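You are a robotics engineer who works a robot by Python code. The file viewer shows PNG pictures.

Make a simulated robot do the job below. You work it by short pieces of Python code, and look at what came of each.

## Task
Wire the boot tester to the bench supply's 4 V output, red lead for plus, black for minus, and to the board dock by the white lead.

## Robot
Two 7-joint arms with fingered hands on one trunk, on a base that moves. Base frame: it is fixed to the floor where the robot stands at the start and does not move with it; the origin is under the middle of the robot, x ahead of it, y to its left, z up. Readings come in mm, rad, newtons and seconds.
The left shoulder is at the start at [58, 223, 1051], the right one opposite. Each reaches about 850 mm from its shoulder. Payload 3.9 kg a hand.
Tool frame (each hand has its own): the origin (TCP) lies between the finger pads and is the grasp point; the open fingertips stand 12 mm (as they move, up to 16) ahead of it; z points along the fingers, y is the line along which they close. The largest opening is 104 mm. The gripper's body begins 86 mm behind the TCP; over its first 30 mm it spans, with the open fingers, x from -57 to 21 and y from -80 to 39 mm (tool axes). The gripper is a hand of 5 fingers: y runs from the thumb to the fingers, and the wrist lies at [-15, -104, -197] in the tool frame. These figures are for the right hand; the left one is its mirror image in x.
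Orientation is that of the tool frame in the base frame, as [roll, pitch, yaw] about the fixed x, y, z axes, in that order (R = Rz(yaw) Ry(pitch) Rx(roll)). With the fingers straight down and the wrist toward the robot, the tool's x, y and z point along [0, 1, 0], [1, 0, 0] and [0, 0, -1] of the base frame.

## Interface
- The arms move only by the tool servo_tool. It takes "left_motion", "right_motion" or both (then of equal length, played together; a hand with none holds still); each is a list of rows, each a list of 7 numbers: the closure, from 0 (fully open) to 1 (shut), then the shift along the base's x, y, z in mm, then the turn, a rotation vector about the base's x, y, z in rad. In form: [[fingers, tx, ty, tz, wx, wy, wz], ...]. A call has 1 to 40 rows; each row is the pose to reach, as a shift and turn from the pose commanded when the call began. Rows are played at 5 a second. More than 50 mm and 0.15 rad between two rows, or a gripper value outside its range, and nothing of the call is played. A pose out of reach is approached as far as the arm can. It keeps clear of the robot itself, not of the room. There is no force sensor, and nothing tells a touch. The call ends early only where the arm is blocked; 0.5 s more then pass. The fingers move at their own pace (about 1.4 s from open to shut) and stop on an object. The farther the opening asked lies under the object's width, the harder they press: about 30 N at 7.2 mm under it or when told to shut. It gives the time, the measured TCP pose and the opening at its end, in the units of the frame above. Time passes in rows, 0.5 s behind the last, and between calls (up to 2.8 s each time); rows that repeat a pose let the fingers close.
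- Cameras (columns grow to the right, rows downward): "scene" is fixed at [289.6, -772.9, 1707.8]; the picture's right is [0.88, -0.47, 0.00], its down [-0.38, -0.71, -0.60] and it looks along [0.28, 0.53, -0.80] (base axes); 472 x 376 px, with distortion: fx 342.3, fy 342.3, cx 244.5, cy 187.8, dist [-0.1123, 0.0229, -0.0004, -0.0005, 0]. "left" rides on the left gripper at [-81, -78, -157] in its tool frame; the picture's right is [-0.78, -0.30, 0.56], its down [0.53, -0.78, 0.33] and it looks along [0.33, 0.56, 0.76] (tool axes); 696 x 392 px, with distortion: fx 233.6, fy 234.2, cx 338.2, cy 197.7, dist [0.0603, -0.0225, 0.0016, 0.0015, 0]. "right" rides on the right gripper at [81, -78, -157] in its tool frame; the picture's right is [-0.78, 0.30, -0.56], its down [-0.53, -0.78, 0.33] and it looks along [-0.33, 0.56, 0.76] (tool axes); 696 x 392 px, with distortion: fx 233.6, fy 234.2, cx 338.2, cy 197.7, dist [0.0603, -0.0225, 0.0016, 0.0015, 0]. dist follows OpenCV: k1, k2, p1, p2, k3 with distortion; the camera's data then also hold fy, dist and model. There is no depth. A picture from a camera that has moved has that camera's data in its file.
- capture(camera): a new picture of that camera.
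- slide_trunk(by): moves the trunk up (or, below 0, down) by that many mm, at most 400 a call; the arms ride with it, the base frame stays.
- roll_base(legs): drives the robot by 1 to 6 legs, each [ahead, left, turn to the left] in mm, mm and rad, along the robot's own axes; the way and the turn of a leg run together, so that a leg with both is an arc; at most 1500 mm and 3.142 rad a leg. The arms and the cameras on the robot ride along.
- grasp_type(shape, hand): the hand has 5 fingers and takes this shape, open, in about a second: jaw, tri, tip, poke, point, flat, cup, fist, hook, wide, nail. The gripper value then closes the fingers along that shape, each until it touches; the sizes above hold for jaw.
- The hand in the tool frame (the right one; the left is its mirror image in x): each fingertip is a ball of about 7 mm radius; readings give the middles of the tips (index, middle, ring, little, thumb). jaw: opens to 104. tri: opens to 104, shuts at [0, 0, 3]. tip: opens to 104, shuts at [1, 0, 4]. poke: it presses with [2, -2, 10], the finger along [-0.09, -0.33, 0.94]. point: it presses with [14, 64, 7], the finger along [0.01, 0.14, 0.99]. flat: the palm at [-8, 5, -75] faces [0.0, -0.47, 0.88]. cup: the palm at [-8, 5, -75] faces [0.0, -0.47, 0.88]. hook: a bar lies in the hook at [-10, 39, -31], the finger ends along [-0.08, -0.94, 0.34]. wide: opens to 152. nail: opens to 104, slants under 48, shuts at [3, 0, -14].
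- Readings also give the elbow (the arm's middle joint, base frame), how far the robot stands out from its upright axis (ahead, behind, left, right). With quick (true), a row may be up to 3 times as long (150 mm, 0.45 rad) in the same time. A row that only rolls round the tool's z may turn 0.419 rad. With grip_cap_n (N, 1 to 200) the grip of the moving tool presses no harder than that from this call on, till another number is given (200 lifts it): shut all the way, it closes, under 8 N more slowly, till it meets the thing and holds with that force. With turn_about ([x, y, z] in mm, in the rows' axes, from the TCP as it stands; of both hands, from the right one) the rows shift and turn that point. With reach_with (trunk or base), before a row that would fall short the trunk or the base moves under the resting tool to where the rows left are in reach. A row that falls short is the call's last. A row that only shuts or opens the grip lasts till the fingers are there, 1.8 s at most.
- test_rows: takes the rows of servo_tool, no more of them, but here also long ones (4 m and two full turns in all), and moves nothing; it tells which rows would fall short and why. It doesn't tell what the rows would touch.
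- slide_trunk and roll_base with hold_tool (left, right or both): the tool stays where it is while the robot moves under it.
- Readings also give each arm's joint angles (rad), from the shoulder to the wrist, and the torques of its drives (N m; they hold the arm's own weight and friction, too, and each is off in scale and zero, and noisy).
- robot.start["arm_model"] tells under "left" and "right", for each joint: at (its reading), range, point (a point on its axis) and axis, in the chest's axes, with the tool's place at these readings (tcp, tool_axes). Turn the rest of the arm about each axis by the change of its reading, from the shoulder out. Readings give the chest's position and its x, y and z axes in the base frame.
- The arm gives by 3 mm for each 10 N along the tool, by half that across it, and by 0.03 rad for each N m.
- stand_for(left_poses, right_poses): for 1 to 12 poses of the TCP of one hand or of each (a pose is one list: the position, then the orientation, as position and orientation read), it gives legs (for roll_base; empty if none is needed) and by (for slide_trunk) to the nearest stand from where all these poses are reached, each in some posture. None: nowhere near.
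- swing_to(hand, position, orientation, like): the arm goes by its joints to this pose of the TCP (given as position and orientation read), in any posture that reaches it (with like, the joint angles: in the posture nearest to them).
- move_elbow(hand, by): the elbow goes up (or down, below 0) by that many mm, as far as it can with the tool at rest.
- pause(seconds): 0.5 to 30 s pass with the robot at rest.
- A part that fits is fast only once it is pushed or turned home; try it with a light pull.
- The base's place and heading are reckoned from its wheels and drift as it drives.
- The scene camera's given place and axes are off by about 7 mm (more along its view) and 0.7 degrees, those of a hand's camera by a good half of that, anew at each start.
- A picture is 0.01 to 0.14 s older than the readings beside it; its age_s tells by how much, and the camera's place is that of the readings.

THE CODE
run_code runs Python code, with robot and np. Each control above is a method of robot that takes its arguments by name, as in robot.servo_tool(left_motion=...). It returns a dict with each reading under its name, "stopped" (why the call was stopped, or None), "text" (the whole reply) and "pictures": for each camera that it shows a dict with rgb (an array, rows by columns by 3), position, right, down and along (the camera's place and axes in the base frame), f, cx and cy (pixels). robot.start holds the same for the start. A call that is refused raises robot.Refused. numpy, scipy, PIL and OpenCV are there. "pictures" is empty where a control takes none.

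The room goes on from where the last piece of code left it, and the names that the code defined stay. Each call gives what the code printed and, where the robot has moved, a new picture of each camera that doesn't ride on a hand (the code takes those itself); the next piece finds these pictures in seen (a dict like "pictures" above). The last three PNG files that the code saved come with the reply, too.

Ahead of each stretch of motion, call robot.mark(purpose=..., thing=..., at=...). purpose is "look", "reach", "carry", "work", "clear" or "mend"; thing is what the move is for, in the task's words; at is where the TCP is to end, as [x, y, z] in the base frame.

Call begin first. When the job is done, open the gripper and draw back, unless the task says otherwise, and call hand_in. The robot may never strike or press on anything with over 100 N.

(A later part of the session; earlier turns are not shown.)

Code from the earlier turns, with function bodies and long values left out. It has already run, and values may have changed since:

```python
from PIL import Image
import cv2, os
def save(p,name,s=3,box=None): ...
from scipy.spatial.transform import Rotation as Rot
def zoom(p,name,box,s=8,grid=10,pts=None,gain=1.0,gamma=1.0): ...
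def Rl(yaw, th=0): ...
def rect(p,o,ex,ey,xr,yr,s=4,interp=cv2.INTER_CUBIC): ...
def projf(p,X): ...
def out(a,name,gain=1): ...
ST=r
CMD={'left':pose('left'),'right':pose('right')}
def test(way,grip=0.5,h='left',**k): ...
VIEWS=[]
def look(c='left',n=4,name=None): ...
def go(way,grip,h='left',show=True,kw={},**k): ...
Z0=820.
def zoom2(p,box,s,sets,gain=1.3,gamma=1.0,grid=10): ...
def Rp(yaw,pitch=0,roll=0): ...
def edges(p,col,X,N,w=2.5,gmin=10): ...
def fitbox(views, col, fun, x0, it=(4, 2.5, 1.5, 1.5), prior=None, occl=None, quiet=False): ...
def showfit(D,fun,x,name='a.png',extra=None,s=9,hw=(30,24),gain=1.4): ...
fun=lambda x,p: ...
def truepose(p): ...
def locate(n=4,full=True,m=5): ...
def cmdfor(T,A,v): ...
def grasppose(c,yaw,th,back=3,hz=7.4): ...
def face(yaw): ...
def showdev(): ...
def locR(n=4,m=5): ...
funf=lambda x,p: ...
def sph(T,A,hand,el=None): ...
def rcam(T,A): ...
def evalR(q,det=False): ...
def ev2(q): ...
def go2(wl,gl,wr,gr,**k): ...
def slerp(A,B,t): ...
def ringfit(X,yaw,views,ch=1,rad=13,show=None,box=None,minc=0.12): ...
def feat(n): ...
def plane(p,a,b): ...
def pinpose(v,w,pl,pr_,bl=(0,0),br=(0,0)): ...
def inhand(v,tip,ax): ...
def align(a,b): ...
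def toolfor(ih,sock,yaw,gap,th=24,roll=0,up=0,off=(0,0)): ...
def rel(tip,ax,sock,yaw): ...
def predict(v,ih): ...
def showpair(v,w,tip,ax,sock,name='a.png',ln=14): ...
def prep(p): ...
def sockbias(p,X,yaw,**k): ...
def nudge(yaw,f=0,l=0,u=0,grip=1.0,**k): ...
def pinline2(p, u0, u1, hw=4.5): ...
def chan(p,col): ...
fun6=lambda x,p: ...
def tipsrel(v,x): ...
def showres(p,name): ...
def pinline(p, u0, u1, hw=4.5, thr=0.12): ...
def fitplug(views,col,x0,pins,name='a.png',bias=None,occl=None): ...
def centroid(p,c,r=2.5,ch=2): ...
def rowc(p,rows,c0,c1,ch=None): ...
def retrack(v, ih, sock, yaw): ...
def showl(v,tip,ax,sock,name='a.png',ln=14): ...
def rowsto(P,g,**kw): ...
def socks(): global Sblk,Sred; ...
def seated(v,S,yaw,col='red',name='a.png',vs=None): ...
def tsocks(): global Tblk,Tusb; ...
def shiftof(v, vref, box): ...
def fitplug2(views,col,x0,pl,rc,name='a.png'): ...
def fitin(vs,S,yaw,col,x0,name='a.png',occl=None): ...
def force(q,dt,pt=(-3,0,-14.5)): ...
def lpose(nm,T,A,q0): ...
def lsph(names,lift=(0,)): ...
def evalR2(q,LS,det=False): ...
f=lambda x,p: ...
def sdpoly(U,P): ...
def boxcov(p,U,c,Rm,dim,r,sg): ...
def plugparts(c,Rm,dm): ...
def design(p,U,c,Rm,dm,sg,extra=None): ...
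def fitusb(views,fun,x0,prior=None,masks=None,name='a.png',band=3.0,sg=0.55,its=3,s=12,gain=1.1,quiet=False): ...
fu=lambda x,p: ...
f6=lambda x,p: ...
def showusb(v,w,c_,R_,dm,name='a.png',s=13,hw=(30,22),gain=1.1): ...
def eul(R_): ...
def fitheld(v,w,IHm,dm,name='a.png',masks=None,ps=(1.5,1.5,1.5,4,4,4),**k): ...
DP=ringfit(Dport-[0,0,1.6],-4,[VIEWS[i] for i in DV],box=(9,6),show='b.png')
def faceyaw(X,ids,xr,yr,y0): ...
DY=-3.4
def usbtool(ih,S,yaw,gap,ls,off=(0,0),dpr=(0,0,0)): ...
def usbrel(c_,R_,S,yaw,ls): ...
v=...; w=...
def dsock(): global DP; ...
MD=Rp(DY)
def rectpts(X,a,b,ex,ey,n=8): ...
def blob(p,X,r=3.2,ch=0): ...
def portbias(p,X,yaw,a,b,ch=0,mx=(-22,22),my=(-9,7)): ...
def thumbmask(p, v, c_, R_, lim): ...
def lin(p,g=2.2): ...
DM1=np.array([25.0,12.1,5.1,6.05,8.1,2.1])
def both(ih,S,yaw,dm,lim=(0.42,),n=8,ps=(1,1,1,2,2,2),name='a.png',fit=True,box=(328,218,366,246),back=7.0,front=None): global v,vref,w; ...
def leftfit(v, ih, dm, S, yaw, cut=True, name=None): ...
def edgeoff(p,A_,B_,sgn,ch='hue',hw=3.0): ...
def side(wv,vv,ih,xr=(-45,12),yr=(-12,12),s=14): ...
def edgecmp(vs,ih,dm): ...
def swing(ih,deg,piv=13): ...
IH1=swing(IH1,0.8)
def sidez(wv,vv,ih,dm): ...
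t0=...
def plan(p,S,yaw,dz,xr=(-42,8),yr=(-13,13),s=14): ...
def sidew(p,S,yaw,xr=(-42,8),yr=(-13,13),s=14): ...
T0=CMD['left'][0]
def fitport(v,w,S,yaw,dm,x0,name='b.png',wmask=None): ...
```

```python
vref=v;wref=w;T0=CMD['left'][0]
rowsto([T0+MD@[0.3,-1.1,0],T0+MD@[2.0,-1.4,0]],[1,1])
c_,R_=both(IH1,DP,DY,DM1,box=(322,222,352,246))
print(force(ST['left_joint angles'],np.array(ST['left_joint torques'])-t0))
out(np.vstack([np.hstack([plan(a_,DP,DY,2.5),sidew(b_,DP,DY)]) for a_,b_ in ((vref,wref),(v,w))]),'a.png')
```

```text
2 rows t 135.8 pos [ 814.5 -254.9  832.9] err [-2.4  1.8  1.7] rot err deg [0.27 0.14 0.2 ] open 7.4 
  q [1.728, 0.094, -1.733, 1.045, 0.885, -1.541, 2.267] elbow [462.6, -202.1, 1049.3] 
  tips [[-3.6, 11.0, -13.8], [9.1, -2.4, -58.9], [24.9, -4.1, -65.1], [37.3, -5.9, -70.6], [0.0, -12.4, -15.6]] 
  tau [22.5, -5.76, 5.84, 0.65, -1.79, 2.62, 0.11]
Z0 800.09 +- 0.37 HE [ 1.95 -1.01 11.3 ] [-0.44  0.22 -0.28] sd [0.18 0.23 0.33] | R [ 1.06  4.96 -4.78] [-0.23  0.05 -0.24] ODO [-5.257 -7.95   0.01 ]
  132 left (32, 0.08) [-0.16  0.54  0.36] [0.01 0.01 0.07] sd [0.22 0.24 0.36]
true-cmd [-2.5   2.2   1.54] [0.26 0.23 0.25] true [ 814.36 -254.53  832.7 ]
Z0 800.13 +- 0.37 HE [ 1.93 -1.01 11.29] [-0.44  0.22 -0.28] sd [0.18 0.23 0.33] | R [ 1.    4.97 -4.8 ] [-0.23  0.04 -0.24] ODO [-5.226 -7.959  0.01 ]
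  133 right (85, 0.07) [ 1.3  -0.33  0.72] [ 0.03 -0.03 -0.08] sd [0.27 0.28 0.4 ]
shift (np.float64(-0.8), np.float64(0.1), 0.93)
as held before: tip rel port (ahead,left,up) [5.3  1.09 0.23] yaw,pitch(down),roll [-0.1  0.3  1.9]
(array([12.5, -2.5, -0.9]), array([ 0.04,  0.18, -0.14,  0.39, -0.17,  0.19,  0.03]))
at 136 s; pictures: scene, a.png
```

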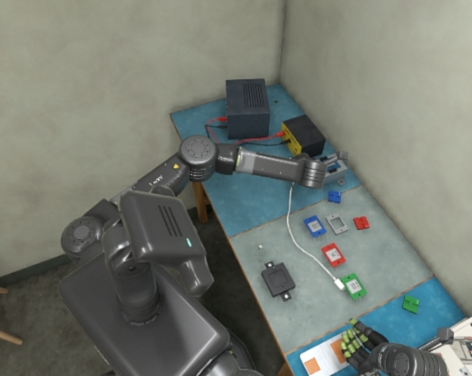

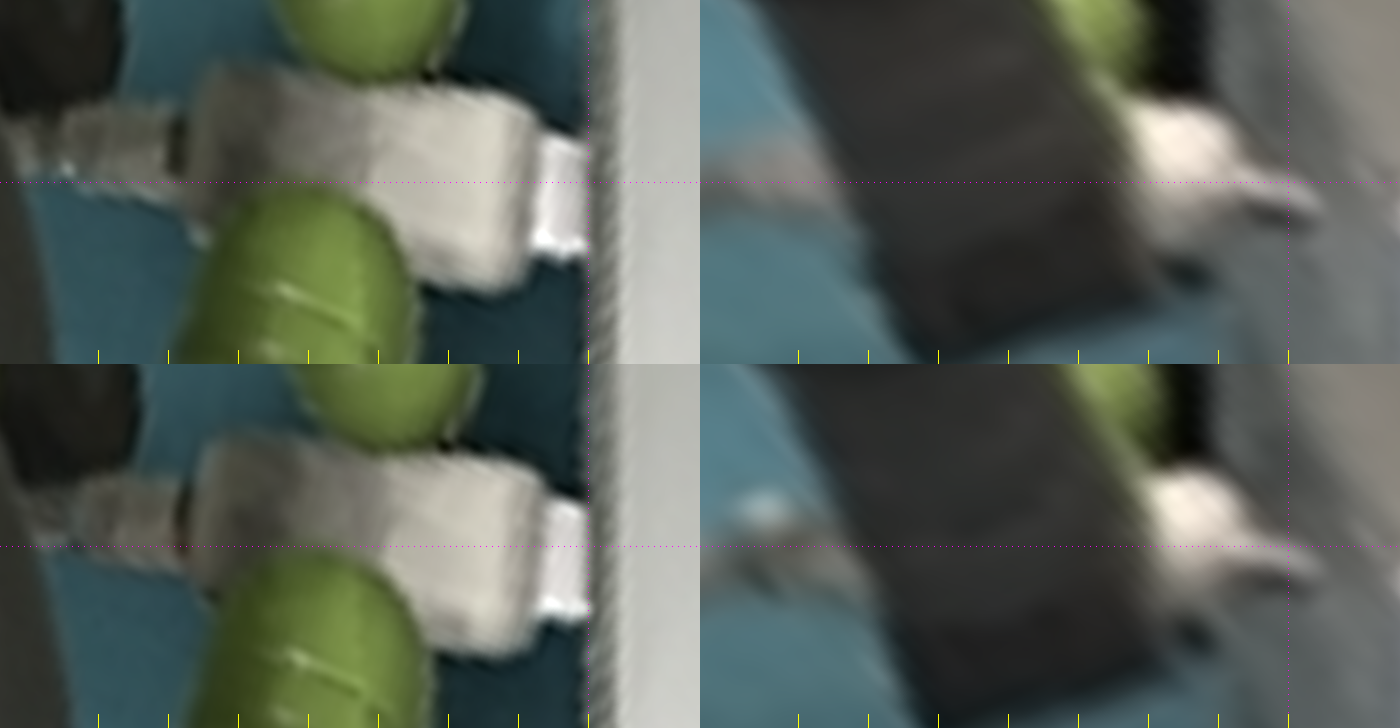

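```python
vref=v;wref=w;T0=CMD['left'][0]
rowsto([T0+MD@[0.3,-1.8,0],T0+MD@[2.0,-2.6,0],T0+MD@[3.5,-2.9,0]],[1,1,1],grip_cap_n=200)
c_,R_=both(IH1,DP,DY,DM1,box=(322,222,352,246))
print(force(ST['left_joint angles'],np.array(ST['left_joint torques'])-t0))
out(np.vstack([np.hstack([plan(a_,DP,DY,2.5),sidew(b_,DP,DY)]) for a_,b_ in ((vref,wref),(v,w))]),'a.png')
```

```text
3 rows t 136.8 pos [ 816.6 -257.2  833.4] err [-3.6  2.6  2.2] rot err deg [0.21 0.09 0.3 ] open 7.1 
  q [1.726, 0.079, -1.73, 1.021, 0.883, -1.539, 2.258] elbow [463.2, -214.0, 1050.7] 
  tips [[-3.1, 10.7, -12.8], [9.1, -2.4, -58.9], [24.9, -4.1, -65.1], [37.3, -5.9, -70.6], [-3.1, -11.9, -15.1]] 
  tau [21.54, -6.61, 5.39, 1.54, -1.29, 2.65, 0.07]
Z0 800.12 +- 0.37 HE [ 1.93 -1.01 11.3 ] [-0.44  0.22 -0.28] sd [0.18 0.23 0.33] | R [ 1.    4.97 -4.81] [-0.23  0.05 -0.24] ODO [-5.232 -7.963  0.01 ]
  134 left (32, 0.06) [-0.14 -0.04 -0.47] [ 0.06 -0.06  0.01] sd [0.22 0.24 0.36]
true-cmd [-2.4   2.28  3.41] [0.35 0.14 0.21] true [ 817.78 -257.56  834.57]
Z0 800.16 +- 0.37 HE [ 1.91 -1.03 11.27] [-0.44  0.22 -0.28] sd [0.18 0.23 0.33] | R [ 0.96  4.98 -4.8 ] [-0.23  0.04 -0.24] ODO [-5.241 -7.974  0.01 ]
  135 right (91, 0.08) [ 0.59  0.95 -1.41] [ 0.07 -0.02  0.02] sd [0.26 0.28 0.4 ]
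shift (np.float64(-1.7), np.float64(-0.4), 0.49)
as held before: tip rel port (ahead,left,up) [ 8.89 -1.75  2.11] yaw,pitch(down),roll [-0.2  0.2  2. ]
(array([10.8, -4.1, -1.9]), array([-0.08,  0.19,  0.2 ,  0.25, -0.15,  0.09, -0.01]))
at 137 s; pictures: scene, a.png
```

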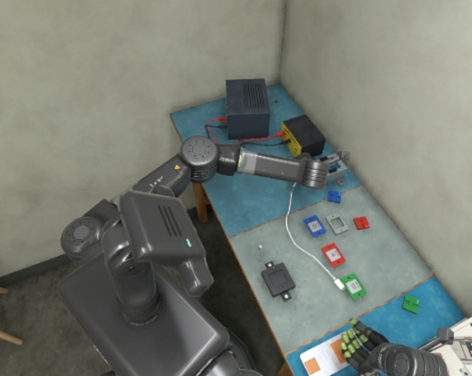

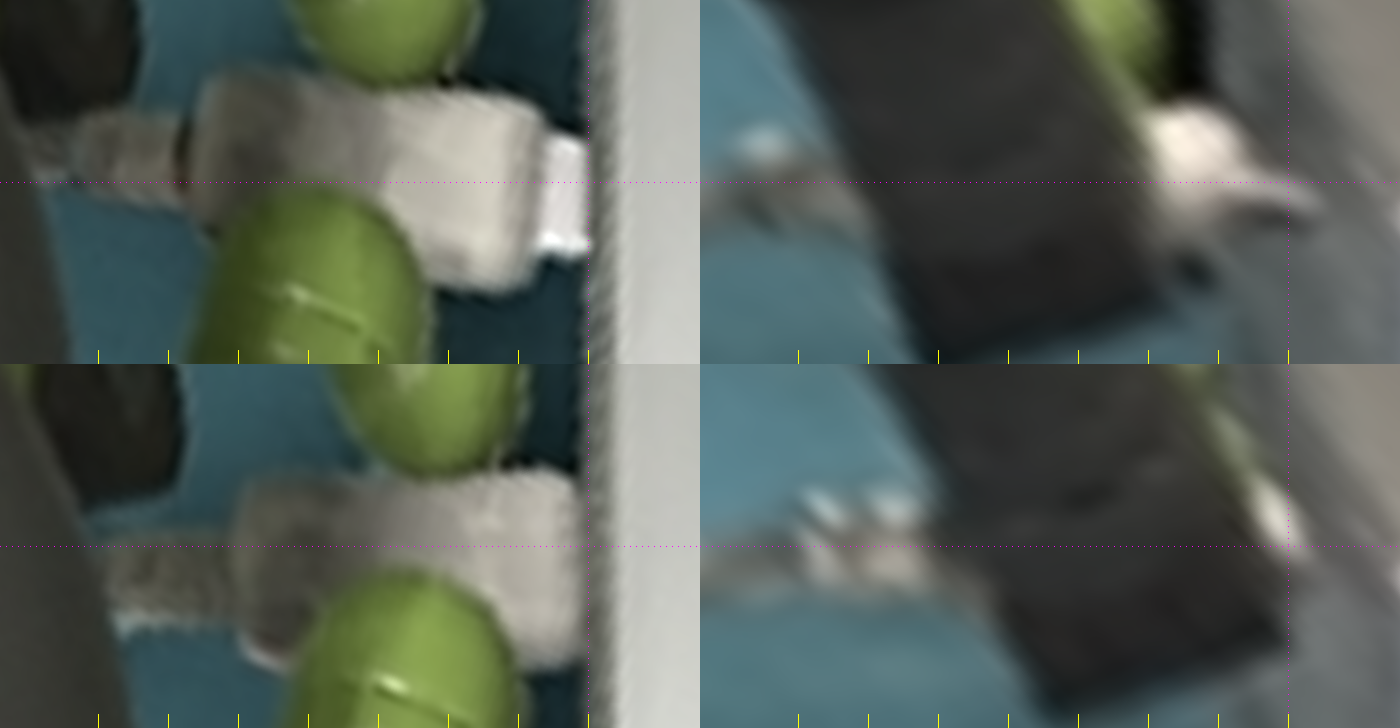

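```python
vref=v;wref=w;T0=CMD['left'][0]
rowsto([T0+MD@[1.2,0.0,-0.6],T0+MD@[2.5,0.0,-1.0]],[1,1])
c_,R_=both(IH1,DP,DY,DM1,box=(322,222,352,246))
print(force(ST['left_joint angles'],np.array(ST['left_joint torques'])-t0))
out(np.vstack([np.hstack([plan(a_,DP,DY,2.5),sidew(b_,DP,DY)]) for a_,b_ in ((vref,wref),(v,w))]),'a.png')
out(rect(w,np.array([690,-590,Z0+6]),[1,0,0],[0,1,0],(-110,90),(-80,100),5),'b.png')
```

```text
2 rows t 137.6 pos [ 818.2 -258.   834.4] err [-4.5  2.   4.2] rot err deg [0.21 0.09 0.35] open 7.1 
  q [1.724, 0.072, -1.728, 1.007, 0.883, -1.536, 2.253] elbow [464.4, -210.5, 1048.3] 
  tips [[-3.1, 10.7, -12.8], [9.1, -2.4, -58.9], [24.9, -4.1, -65.1], [37.3, -5.9, -70.6], [-3.1, -11.9, -15.1]] 
  tau [21.48, -6.88, 4.93, 1.43, -1.63, 3.55, 0.19]
Z0 800.16 +- 0.37 HE [ 1.9  -1.03 11.27] [-0.44  0.22 -0.28] sd [0.18 0.23 0.33] | R [ 0.96  4.97 -4.81] [-0.23  0.04 -0.24] ODO [-5.25  -7.987  0.01 ]
  136 left (31, 0.09) [-0.31 -0.    0.21] [ 0.07 -0.03 -0.03] sd [0.22 0.24 0.36]
true-cmd [-4.03  2.48  4.56] [0.32 0.15 0.29] true [ 818.65 -257.5   834.72]
Z0 800.17 +- 0.37 HE [ 1.9  -1.04 11.28] [-0.44  0.22 -0.28] sd [0.18 0.23 0.33] | R [ 0.92  4.93 -4.79] [-0.23  0.05 -0.24] ODO [-5.25  -8.025  0.01 ]
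  137 right (85, 0.09) [ 0.48 -0.7  -0.65] [-0.05  0.05 -0.05] sd [0.26 0.28 0.4 ]
shift (np.float64(-0.8), np.float64(0.6), 0.96)
as held before: tip rel port (ahead,left,up) [ 9.76 -1.6   2.25] yaw,pitch(down),roll [-0.1  0.2  2. ]
(array([15.9, -3.6, -3.8]), array([-0.22,  0.21,  0.66,  0.04, -0.09, -0.01, -0.05]))
at 138 s; pictures: scene, a.png, b.png
```

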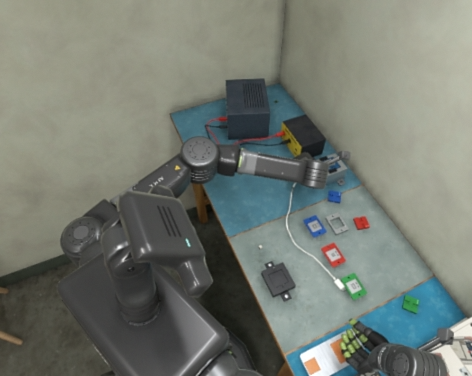

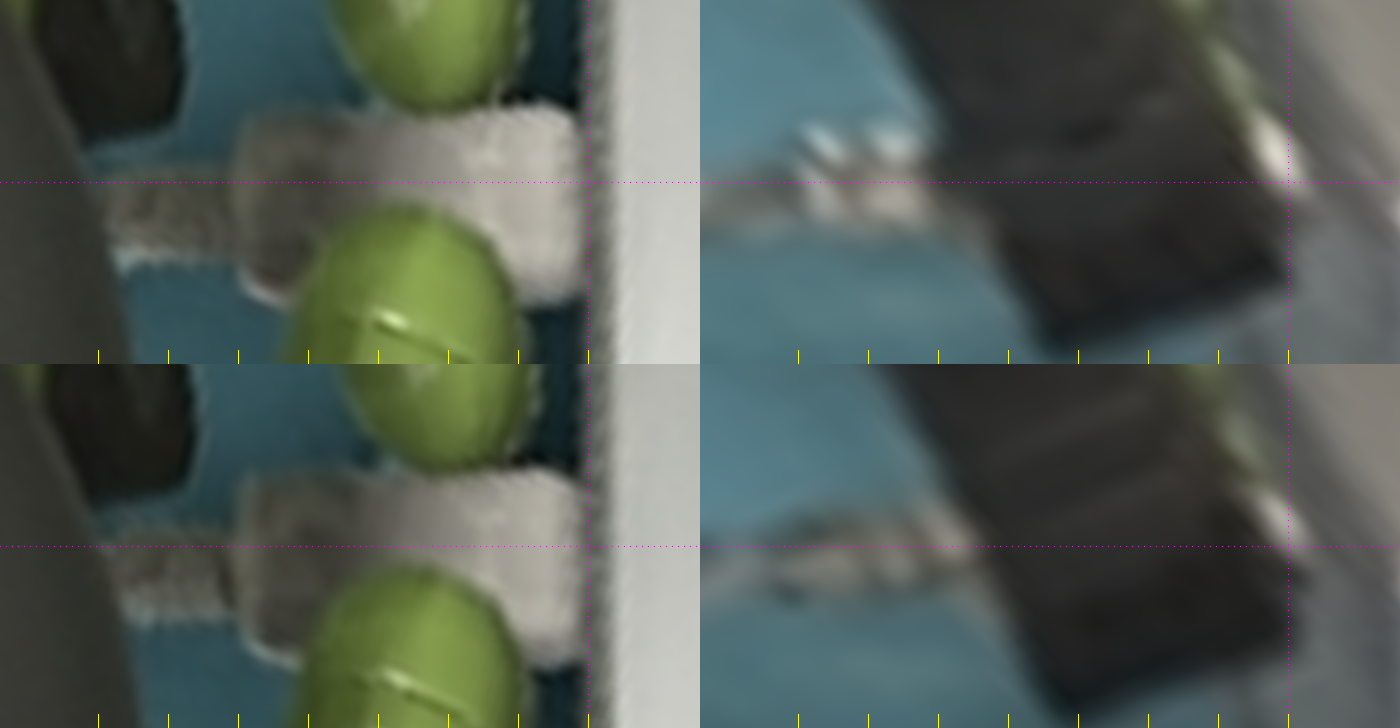

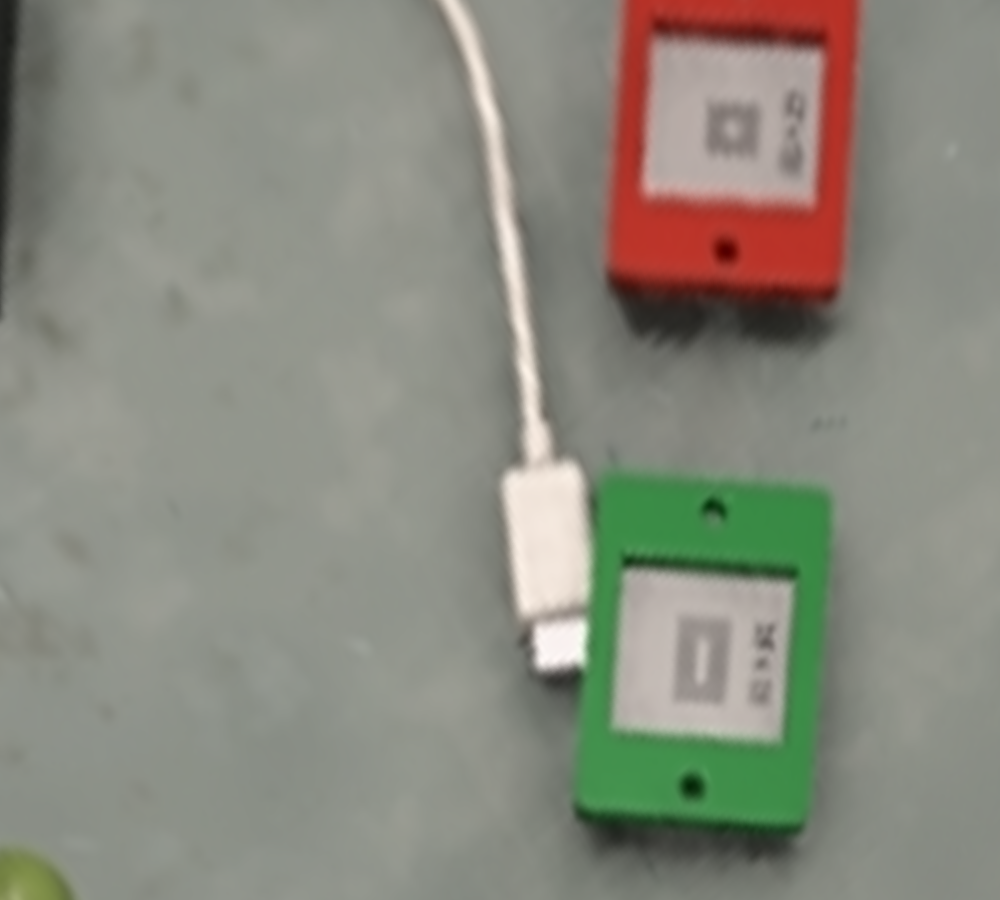

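```python
def planez(X,ids,xr,yr,z0):
    def cost(z):
        I=[]
        for i in ids:
            a=rect(VIEWS[i],np.array([X[0],X[1],z]),[1,0,0],[0,1,0],xr,yr,3);g=a[...,1]/(a.sum(2)+20);g=cv2.GaussianBlur(g,(0,0),2.)-cv2.GaussianBlur(g,(0,0),8);I.append((g/g.std()).ravel())
        return -np.corrcoef(I).mean()
    zs=np.arange(Z0,Z0+25,.5);c=[cost(z) for z in zs];return zs[np.argmin(c)]-Z0,min(c)
print(planez((722,-621),[10,102,112],(-30,30),(-40,40),0),planez((727,-515),[10,102,112],(-30,30),(-40,40),0))
zoom(VIEWS[111],'a.png',(150,110,330,230),7,gain=1.3)
Image.fromarray(np.hstack([np.array(zoom2(VIEWS[i],b_,6,[],gain=1.1,grid=0)) for i,b_ in ((10,(140,115,250,225)),(w['id'],(150,145,260,255)))])).save('b.png')
c2=np.array([691.0,-614]);y2=fitusb([lin(w)],lambda x,p:(np.array([x[0],x[1],Z0+4]),Rp(x[2]),np.array([30,16,8,8.2,12,4.])),[*c2,-85],name='c.png',gain=1.2)
```

```text
(np.float64(12.0), np.float64(-0.6872112472327222)) (np.float64(10.5), np.float64(-0.9298589869245362))
x [ 692.08 -614.37  -82.09] 
 sd [0.09 0.08 0.23] sc [np.float64(18.5)]
at 138 s; pictures: a.png, b.png, c.png
```

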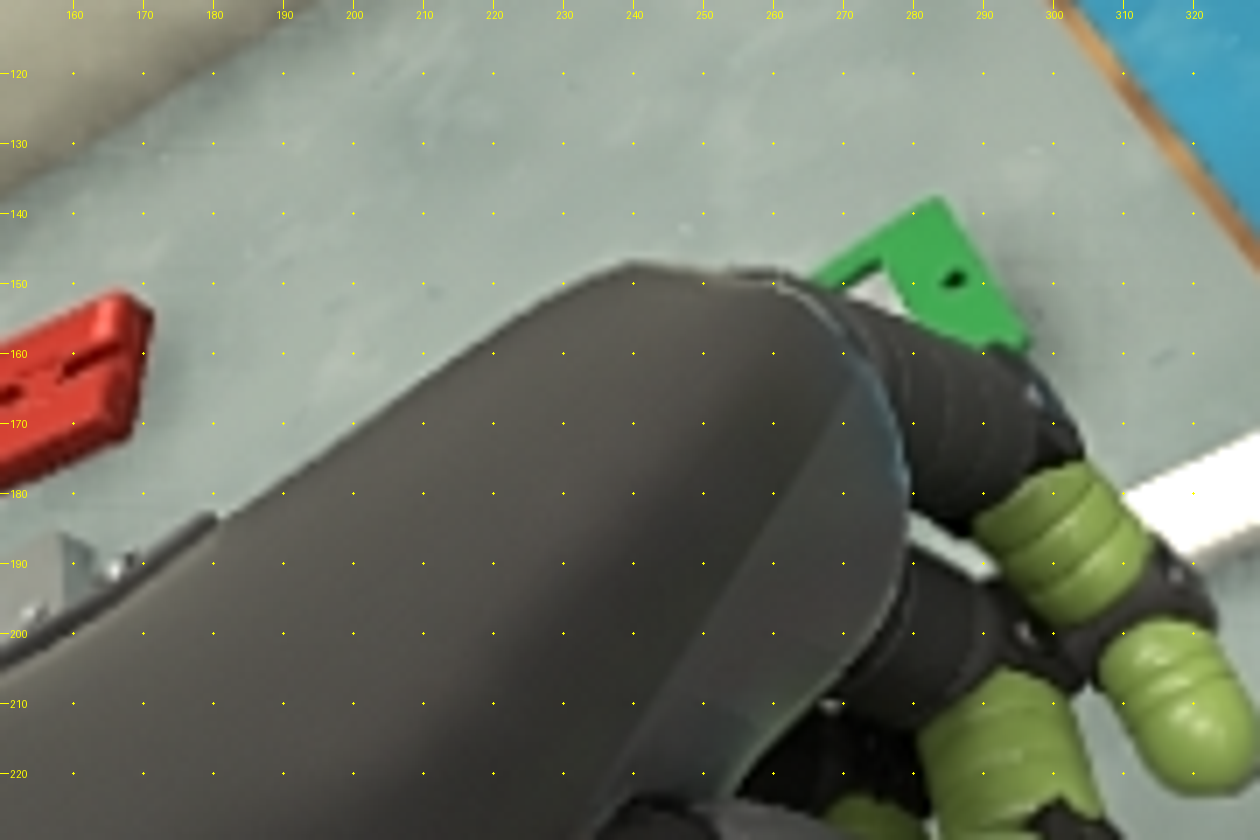

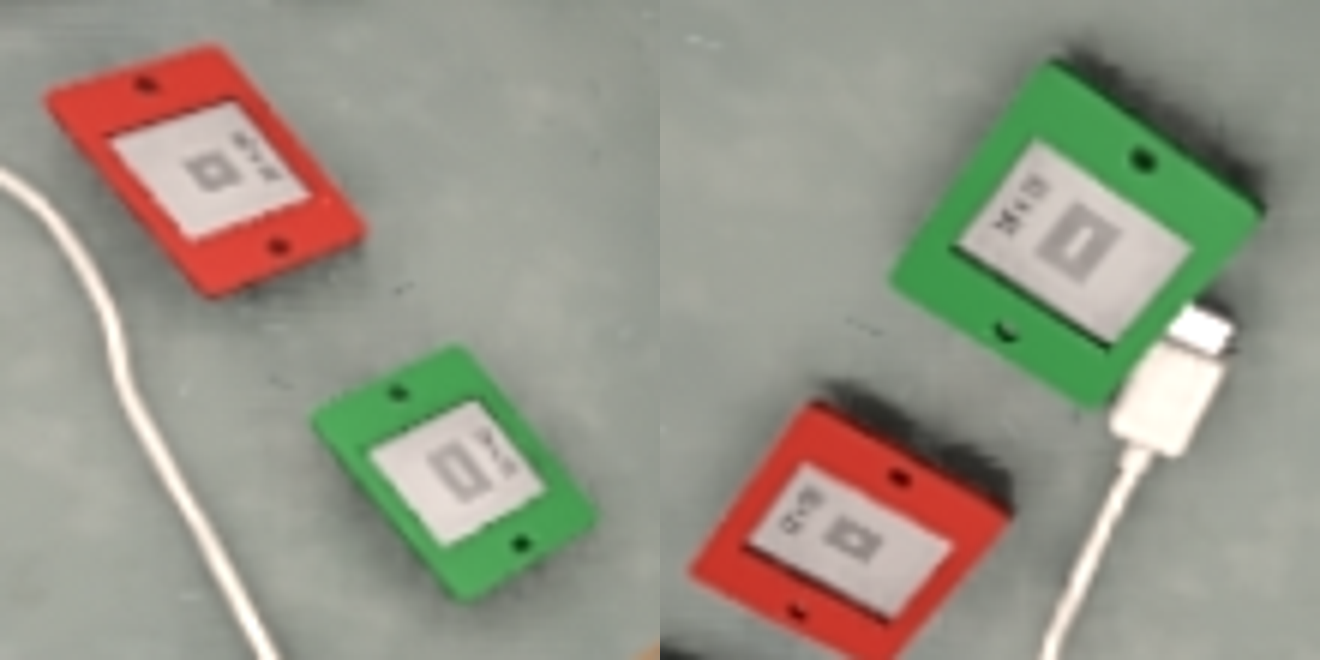

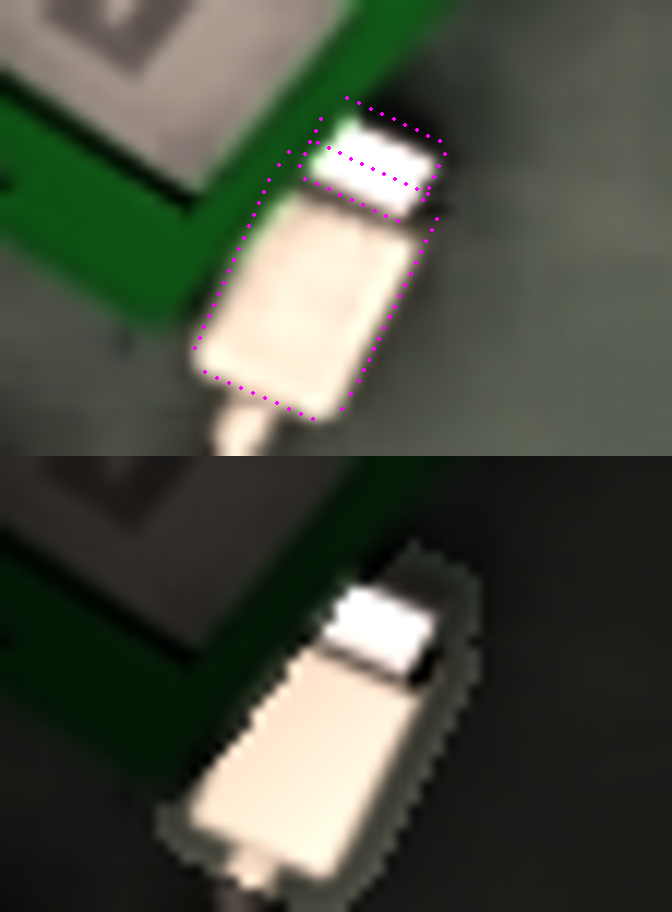

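```python
Tt,At=truepose(v);E=Tt-np.array([0.2,0.1,2.6])-0.8*MD[:,0];T0=CMD['left'][0]
P2=E+MD@[-14,-3,40]
robot.mark(purpose='clear',thing='white lead',at=[float(t) for t in P2])
rowsto([E,E,E+MD@[-2,0,10],E+MD@[-7,-1,25],P2],[1,.8,.78,.78,.78])
v=locate();out(np.vstack([plan(v,DP,DY,2.5)]),'a.png')
YC=-93.0;A=Rot.from_rotvec(Rp(YC)[:,0]*np.radians(1.5)).as_matrix()@Rl(YC,17);MID=np.array([-3.0,-0.3,-14.6])
PC=np.array([686.5,-574.0,Z0+9.3]);Tg=PC-A@MID
way=[(np.array([745,-370,905.]),Rl(-35,17)),(np.array([692,-535,880.]),Rl(-82,17)),(Tg+[0,0,32]-[0,-1,2.5],A)]
t=test(way,.8)
robot.mark(purpose='reach',thing='white lead',at=[float(t) for t in Tg])
if 'every row is in reach' in t['text']:
    go(way,.8);v=locate();w=locR();save(v,'b.png',2)
    Tt,At=truepose(v);print([(Tt+At@t-[0,0,Z0]).round(1) for t in v['tips']])
    out(np.hstack([rect(p,np.array([690,-590,Z0+z_]),[1,0,0],[0,1,0],(-70,70),(-70,70),5) for p,z_ in ((v,4),(VIEWS[137],11.5))]),'c.png',1.2)
```

```text
5 rows t 140.3 pos [ 802.9 -259.9  874.5] err [-0.6 -0.2  2.4] rot err deg [ 0.1   0.1  -0.09] open 22.6 
  q [1.794, 0.131, -1.703, 1.143, 0.922, -1.616, 2.267] elbow [459.4, -196.4, 1073.3] 
  tips [[-3.2, 17.9, -12.9], [8.9, -4.2, -47.5], [24.7, -7.4, -56.0], [35.8, -7.9, -61.8], [-1.3, -19.2, -15.1]] 
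  tau [20.11, -3.13, 4.09, 0.47, -1.05, 0.11, -0.08]
Z0 800.19 +- 0.37 HE [ 1.9  -1.06 11.24] [-0.44  0.22 -0.28] sd [0.18 0.23 0.33] | R [ 0.94  4.94 -4.8 ] [-0.23  0.04 -0.24] ODO [-5.235 -8.025  0.01 ]
  138 left (31, 0.09) [0.09 0.49 1.45] [0.04 0.04 0.03] sd [0.22 0.24 0.35]
true-cmd [ 0.58 -1.24  1.99] [ 0.22  0.14 -0.09] true [ 804.08 -260.94  874.1 ]
14 rows: every row is in reach
left fingertips at the last pose, as now bent (base frame): [[704.0, -575.0, 840.0], [683.0, -552.0, 868.0], [680.0, -534.0, 872.0], [680.0, -522.0, 875.0], [667.0, -571.0, 840.0]]
14 rows t 143.6 pos [ 686.  -575.8  825.6] err [-1.1 -1.4  1.4] rot err deg [0.27 0.08 0.23] open 22.1 
  q [1.712, 0.054, -1.693, 1.655, 0.911, -1.021, 1.524] elbow [467.6, -219.0, 1045.9] 
  tips [[-3.2, 17.9, -12.9], [8.9, -4.2, -47.5], [24.7, -7.4, -56.0], [35.8, -7.9, -61.8], [-2.2, -18.1, -14.8]] 
  tau [16.09, -2.71, 6.32, 1.43, -0.84, 0.7, -0.08]
Z0 800.21 +- 0.37 HE [ 1.92 -1.07 11.2 ] [-0.44  0.22 -0.28] sd [0.17 0.23 0.33] | R [ 0.94  4.93 -4.84] [-0.23  0.05 -0.24] ODO [-5.201 -8.062  0.01 ]
  139 left (44, 0.11) [-0.87  0.05  0.57] [ 0.04 -0.01 -0.02] sd [0.23 0.33 0.32]
true-cmd [-0.59 -2.68  1.23] [ 0.35 -0.03  0.12] true [ 686.53 -577.11  825.4 ]
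Z0 800.21 +- 0.37 HE [ 1.92 -1.07 11.21] [-0.44  0.22 -0.28] sd [0.17 0.23 0.33] | R [ 0.93  4.9  -4.84] [-0.23  0.04 -0.24] ODO [-5.211 -8.072  0.01 ]
  140 right (68, 0.07) [-0.08 -0.35  0.06] [ 0.04 -0.02 -0.04] sd [0.25 0.27 0.4 ]
[array([ 704.1, -577.4,   39. ]), array([ 682.3, -554.7,   68. ]), array([ 679.9, -537. ,   71.6]), array([ 679.9, -524.7,   73.9]), array([ 668.2, -574. ,   39.5])]
at 144 s; pictures: scene, a.png, b.png, c.png
```

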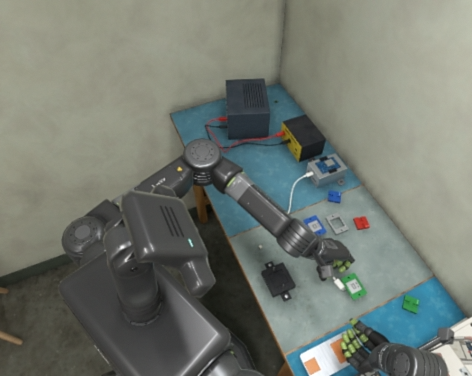

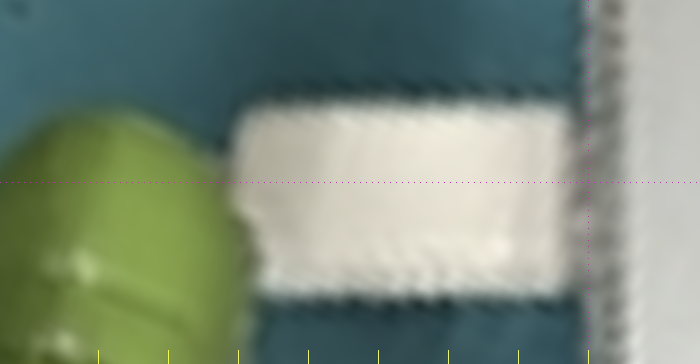

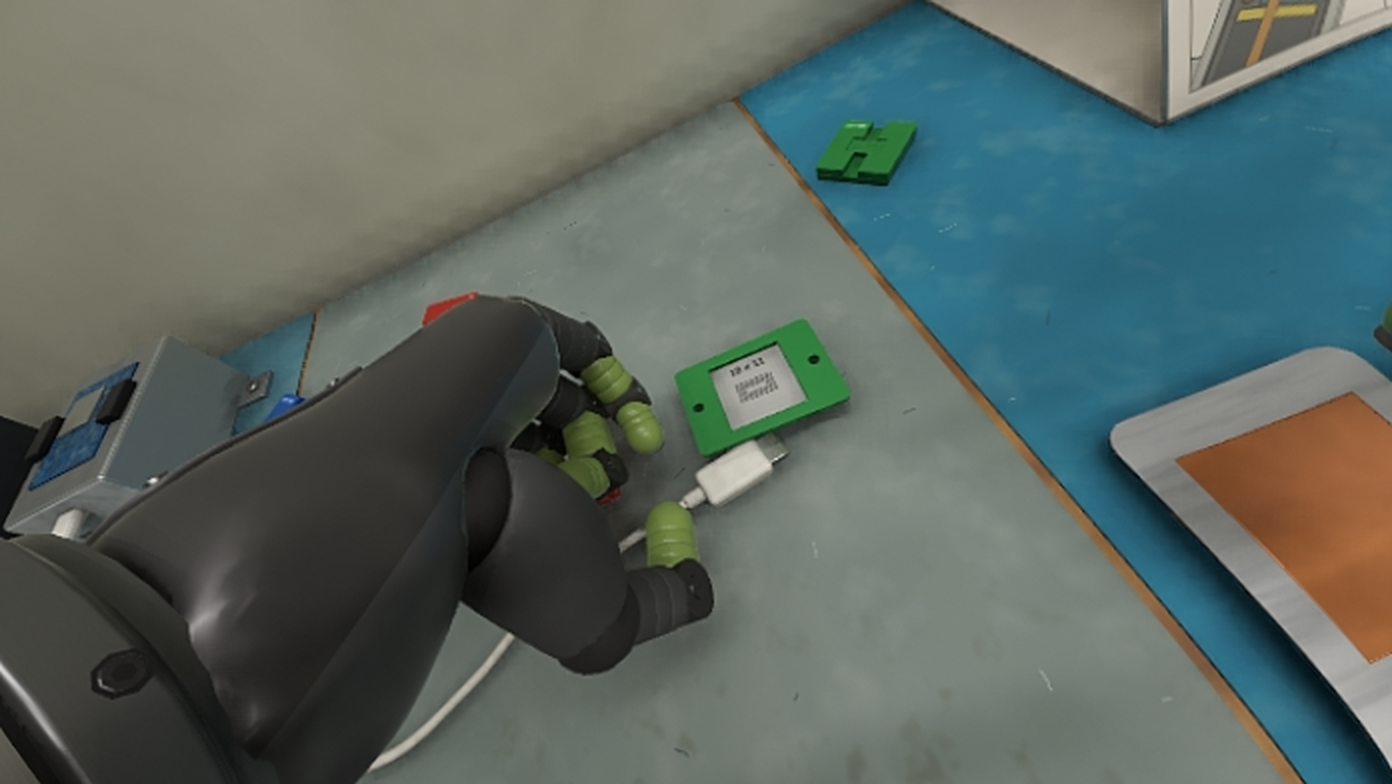

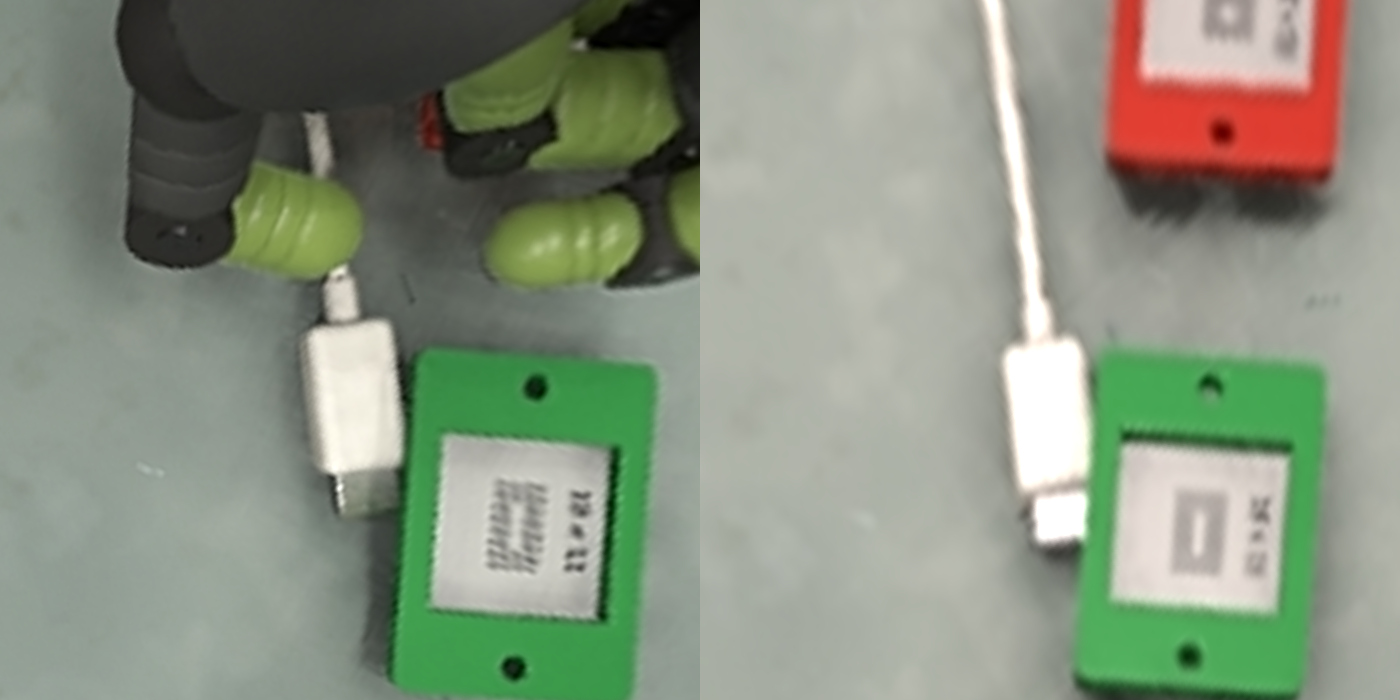

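```python
T0=CMD['left'][0]
B=T0+[0.5,3.5,-30.6]
rowsto([T0+[0.3,2.5,-11],T0+[0.5,3.5,-23],B,B],[.81,.84,.85,.95],grip_cap_n=10)
v=locate();Tt,At=truepose(v);print([(Tt+At@t-[0,0,Z0]).round(1) for t in v['tips'][[0,4]]]);save(v,'a.png',5,(260,160,440,290))
```

```text
4 rows t 145.9 pos [ 686.1 -570.4  793.6] err [-1.5  0.5  0. ] rot err deg [0.21 0.09 0.23] open 3.5 
  q [1.651, 0.063, -1.723, 1.642, 0.841, -0.991, 1.536] elbow [468.8, -216.9, 1026.6] 
  tips [[-4.1, 7.0, -14.6], [7.8, -4.0, -54.7], [24.0, -7.9, -62.7], [36.5, -8.0, -67.7], [-2.4, -7.7, -15.7]] 
  tau [16.3, -2.8, 5.51, 2.4, -0.69, 0.81, -0.01]
Z0 800.21 +- 0.37 HE [ 1.93 -1.09 11.21] [-0.44  0.22 -0.28] sd [0.17 0.23 0.32] | R [ 0.93  4.91 -4.85] [-0.23  0.05 -0.24] ODO [-5.202 -8.049  0.01 ]
  141 left (50, 0.08) [-0.18 -0.38 -0.04] [ 0.1   0.03 -0.01] sd [0.22 0.3  0.32]
true-cmd [-0.57 -0.62  1.6 ] [0.3  0.03 0.29] true [ 687.04 -571.56  795.17]
[array([ 693.7, -571.6,   10.3]), array([ 679.1, -569. ,   10.5])]
at 146 s; pictures: scene, a.png
```

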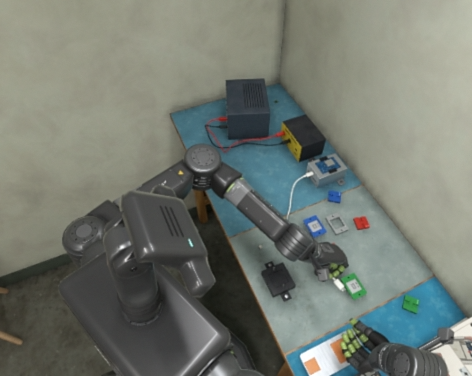

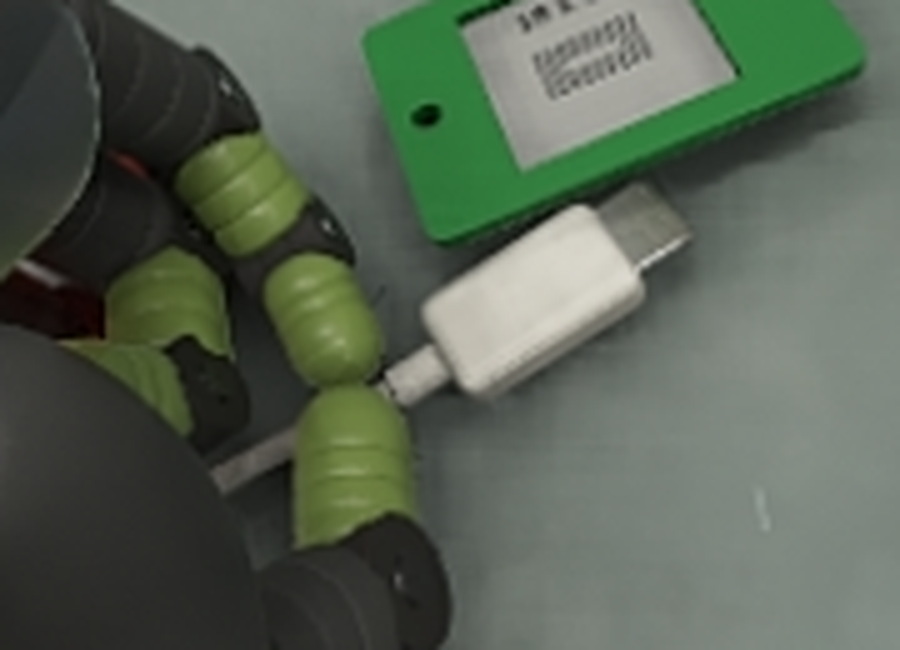

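```python
T0=CMD['left'][0];robot.mark(purpose='carry',thing='white lead',at=[float(t) for t in T0+[-52,4,-0.7]])
rowsto([T0+[-3,0.5,-0.7],T0+[-12,2,-0.7],T0+[-25,3,-0.7],T0+[-38,4,-0.7],T0+[-48,4,-0.7],T0+[-52,4,-0.7]],[.95]*6)
v=locate();w=locR();Tt,At=truepose(v);print([(Tt+At@t-[0,0,Z0]).round(1) for t in v['tips'][[0,4]]]);save(v,'a.png',4,(240,130,470,300))
out(np.hstack([rect(p,np.array([660,-590,Z0+6]),[1,0,0],[0,1,0],(-90,90),(-70,70),4) for p in (v,w)]),'b.png',1.2)
```

```text
6 rows t 147.7 pos [ 635.6 -566.   793.3] err [-0.   0.9  0.4] rot err deg [0.33 0.13 0.27] open 6.4 
  q [1.642, 0.124, -1.737, 1.85, 0.754, -1.089, 1.669] elbow [458.2, -198.1, 1021.3] 
  tips [[-3.2, 9.8, -12.7], [8.0, -4.2, -46.5], [25.0, -6.5, -54.9], [35.8, -8.4, -62.3], [-2.9, -10.8, -15.0]] 
  tau [16.17, -2.57, 6.0, 2.31, -0.71, 0.6, -0.05]
Z0 800.19 +- 0.37 HE [ 1.95 -1.08 11.23] [-0.44  0.22 -0.28] sd [0.17 0.23 0.32] | R [ 0.94  4.9  -4.84] [-0.23  0.04 -0.24] ODO [-5.2  -8.04  0.01]
  142 left (57, 0.08) [-0.16 -0.14 -0.31] [ 0.01 -0.    0.04] sd [0.22 0.29 0.33]
true-cmd [ 0.42 -0.4   1.03] [ 0.32 -0.03  0.3 ] true [ 636.03 -567.34  793.89]
Z0 800.18 +- 0.36 HE [ 1.95 -1.08 11.24] [-0.44  0.22 -0.28] sd [0.17 0.23 0.32] | R [ 0.93  4.88 -4.83] [-0.23  0.04 -0.24] ODO [-5.199 -8.045  0.01 ]
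  143 right (70, 0.07) [ 0.02 -0.28  0.05] [ 0.04 -0.01 -0.02] sd [0.25 0.27 0.4 ]
[array([ 645.5, -567.2,    7. ]), array([ 624.9, -565.3,    8.6])]
at 148 s; pictures: scene, a.png, b.png
```

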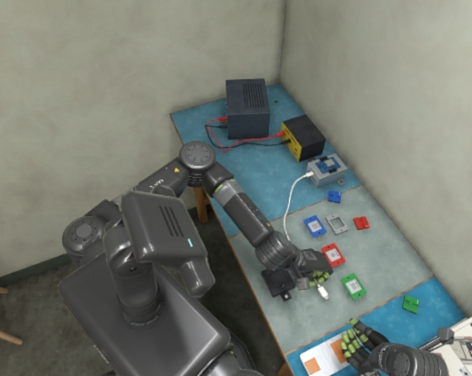

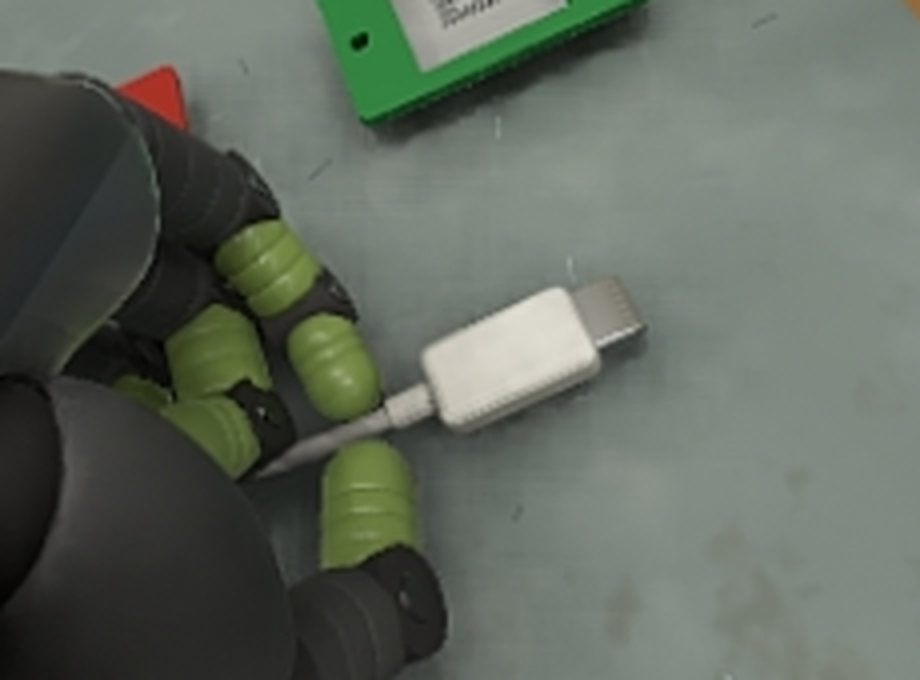

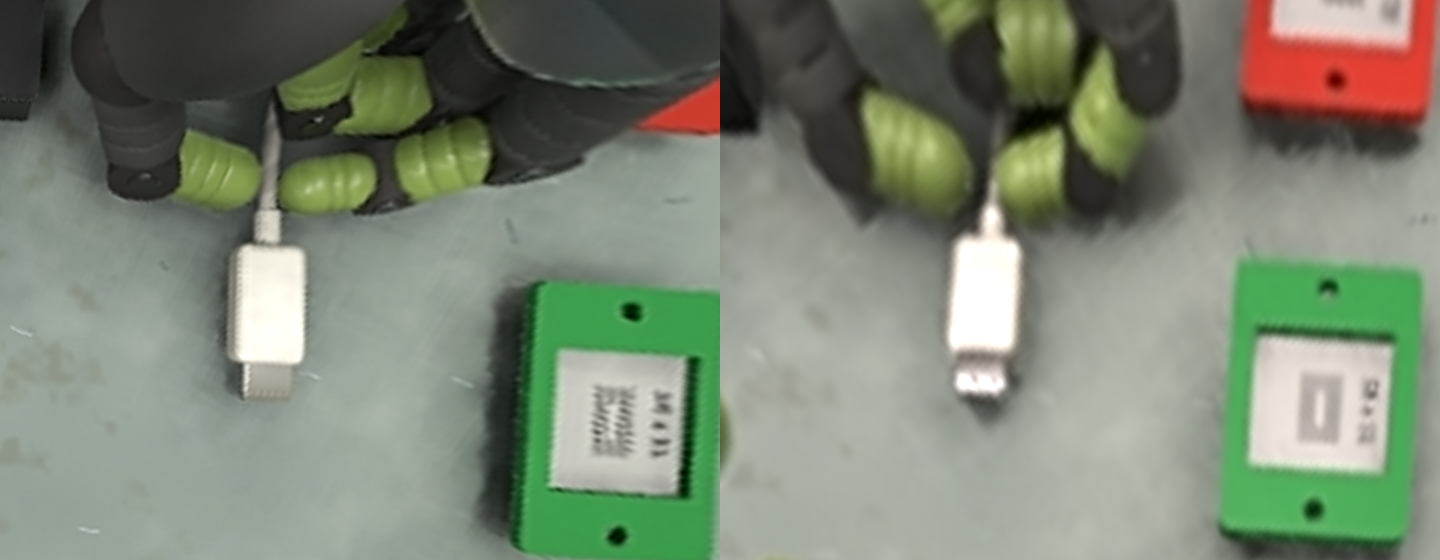

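```python
y2=fitusb([lin(v),lin(w)],fu,[636,-611,-91,4,30,16,8,8.5,12,4.2],prior=lambda x:np.array([(x[3]-x[6]/2)/.4,(x[6]-8)/2,(x[9]-4.3)/.5]),name='a.png',s=13,gain=1.2)
wl_=look('right',n=10);wl_['skip']=True
u=np.round(projf(w,[636,-612,Z0+4])[0]).astype(int);u2=np.round(projf(v,[636,-612,Z0+4])[0]).astype(int)
Image.fromarray(np.hstack([np.array(zoom2(wl_,(u[0]-16,u[1]-16,u[0]+16,u[1]+16),22,[],gain=.9,gamma=1.5,grid=0)),np.array(zoom2(v,(u2[0]-16,u2[1]-16,u2[0]+16,u2[1]+16),22,[],gain=1.1,grid=0))])).save('b.png')
```

```text
x [ 636.01 -610.15  -92.04    5.06   28.34   16.47    7.14    8.98   12.13    5.33] 
 sd [0.04 0.04 0.11 0.09 0.05 0.05 0.15 0.11 0.15 0.25] sc [np.float64(12.9), np.float64(18.0)]
at 148 s; pictures: a.png, b.png
```

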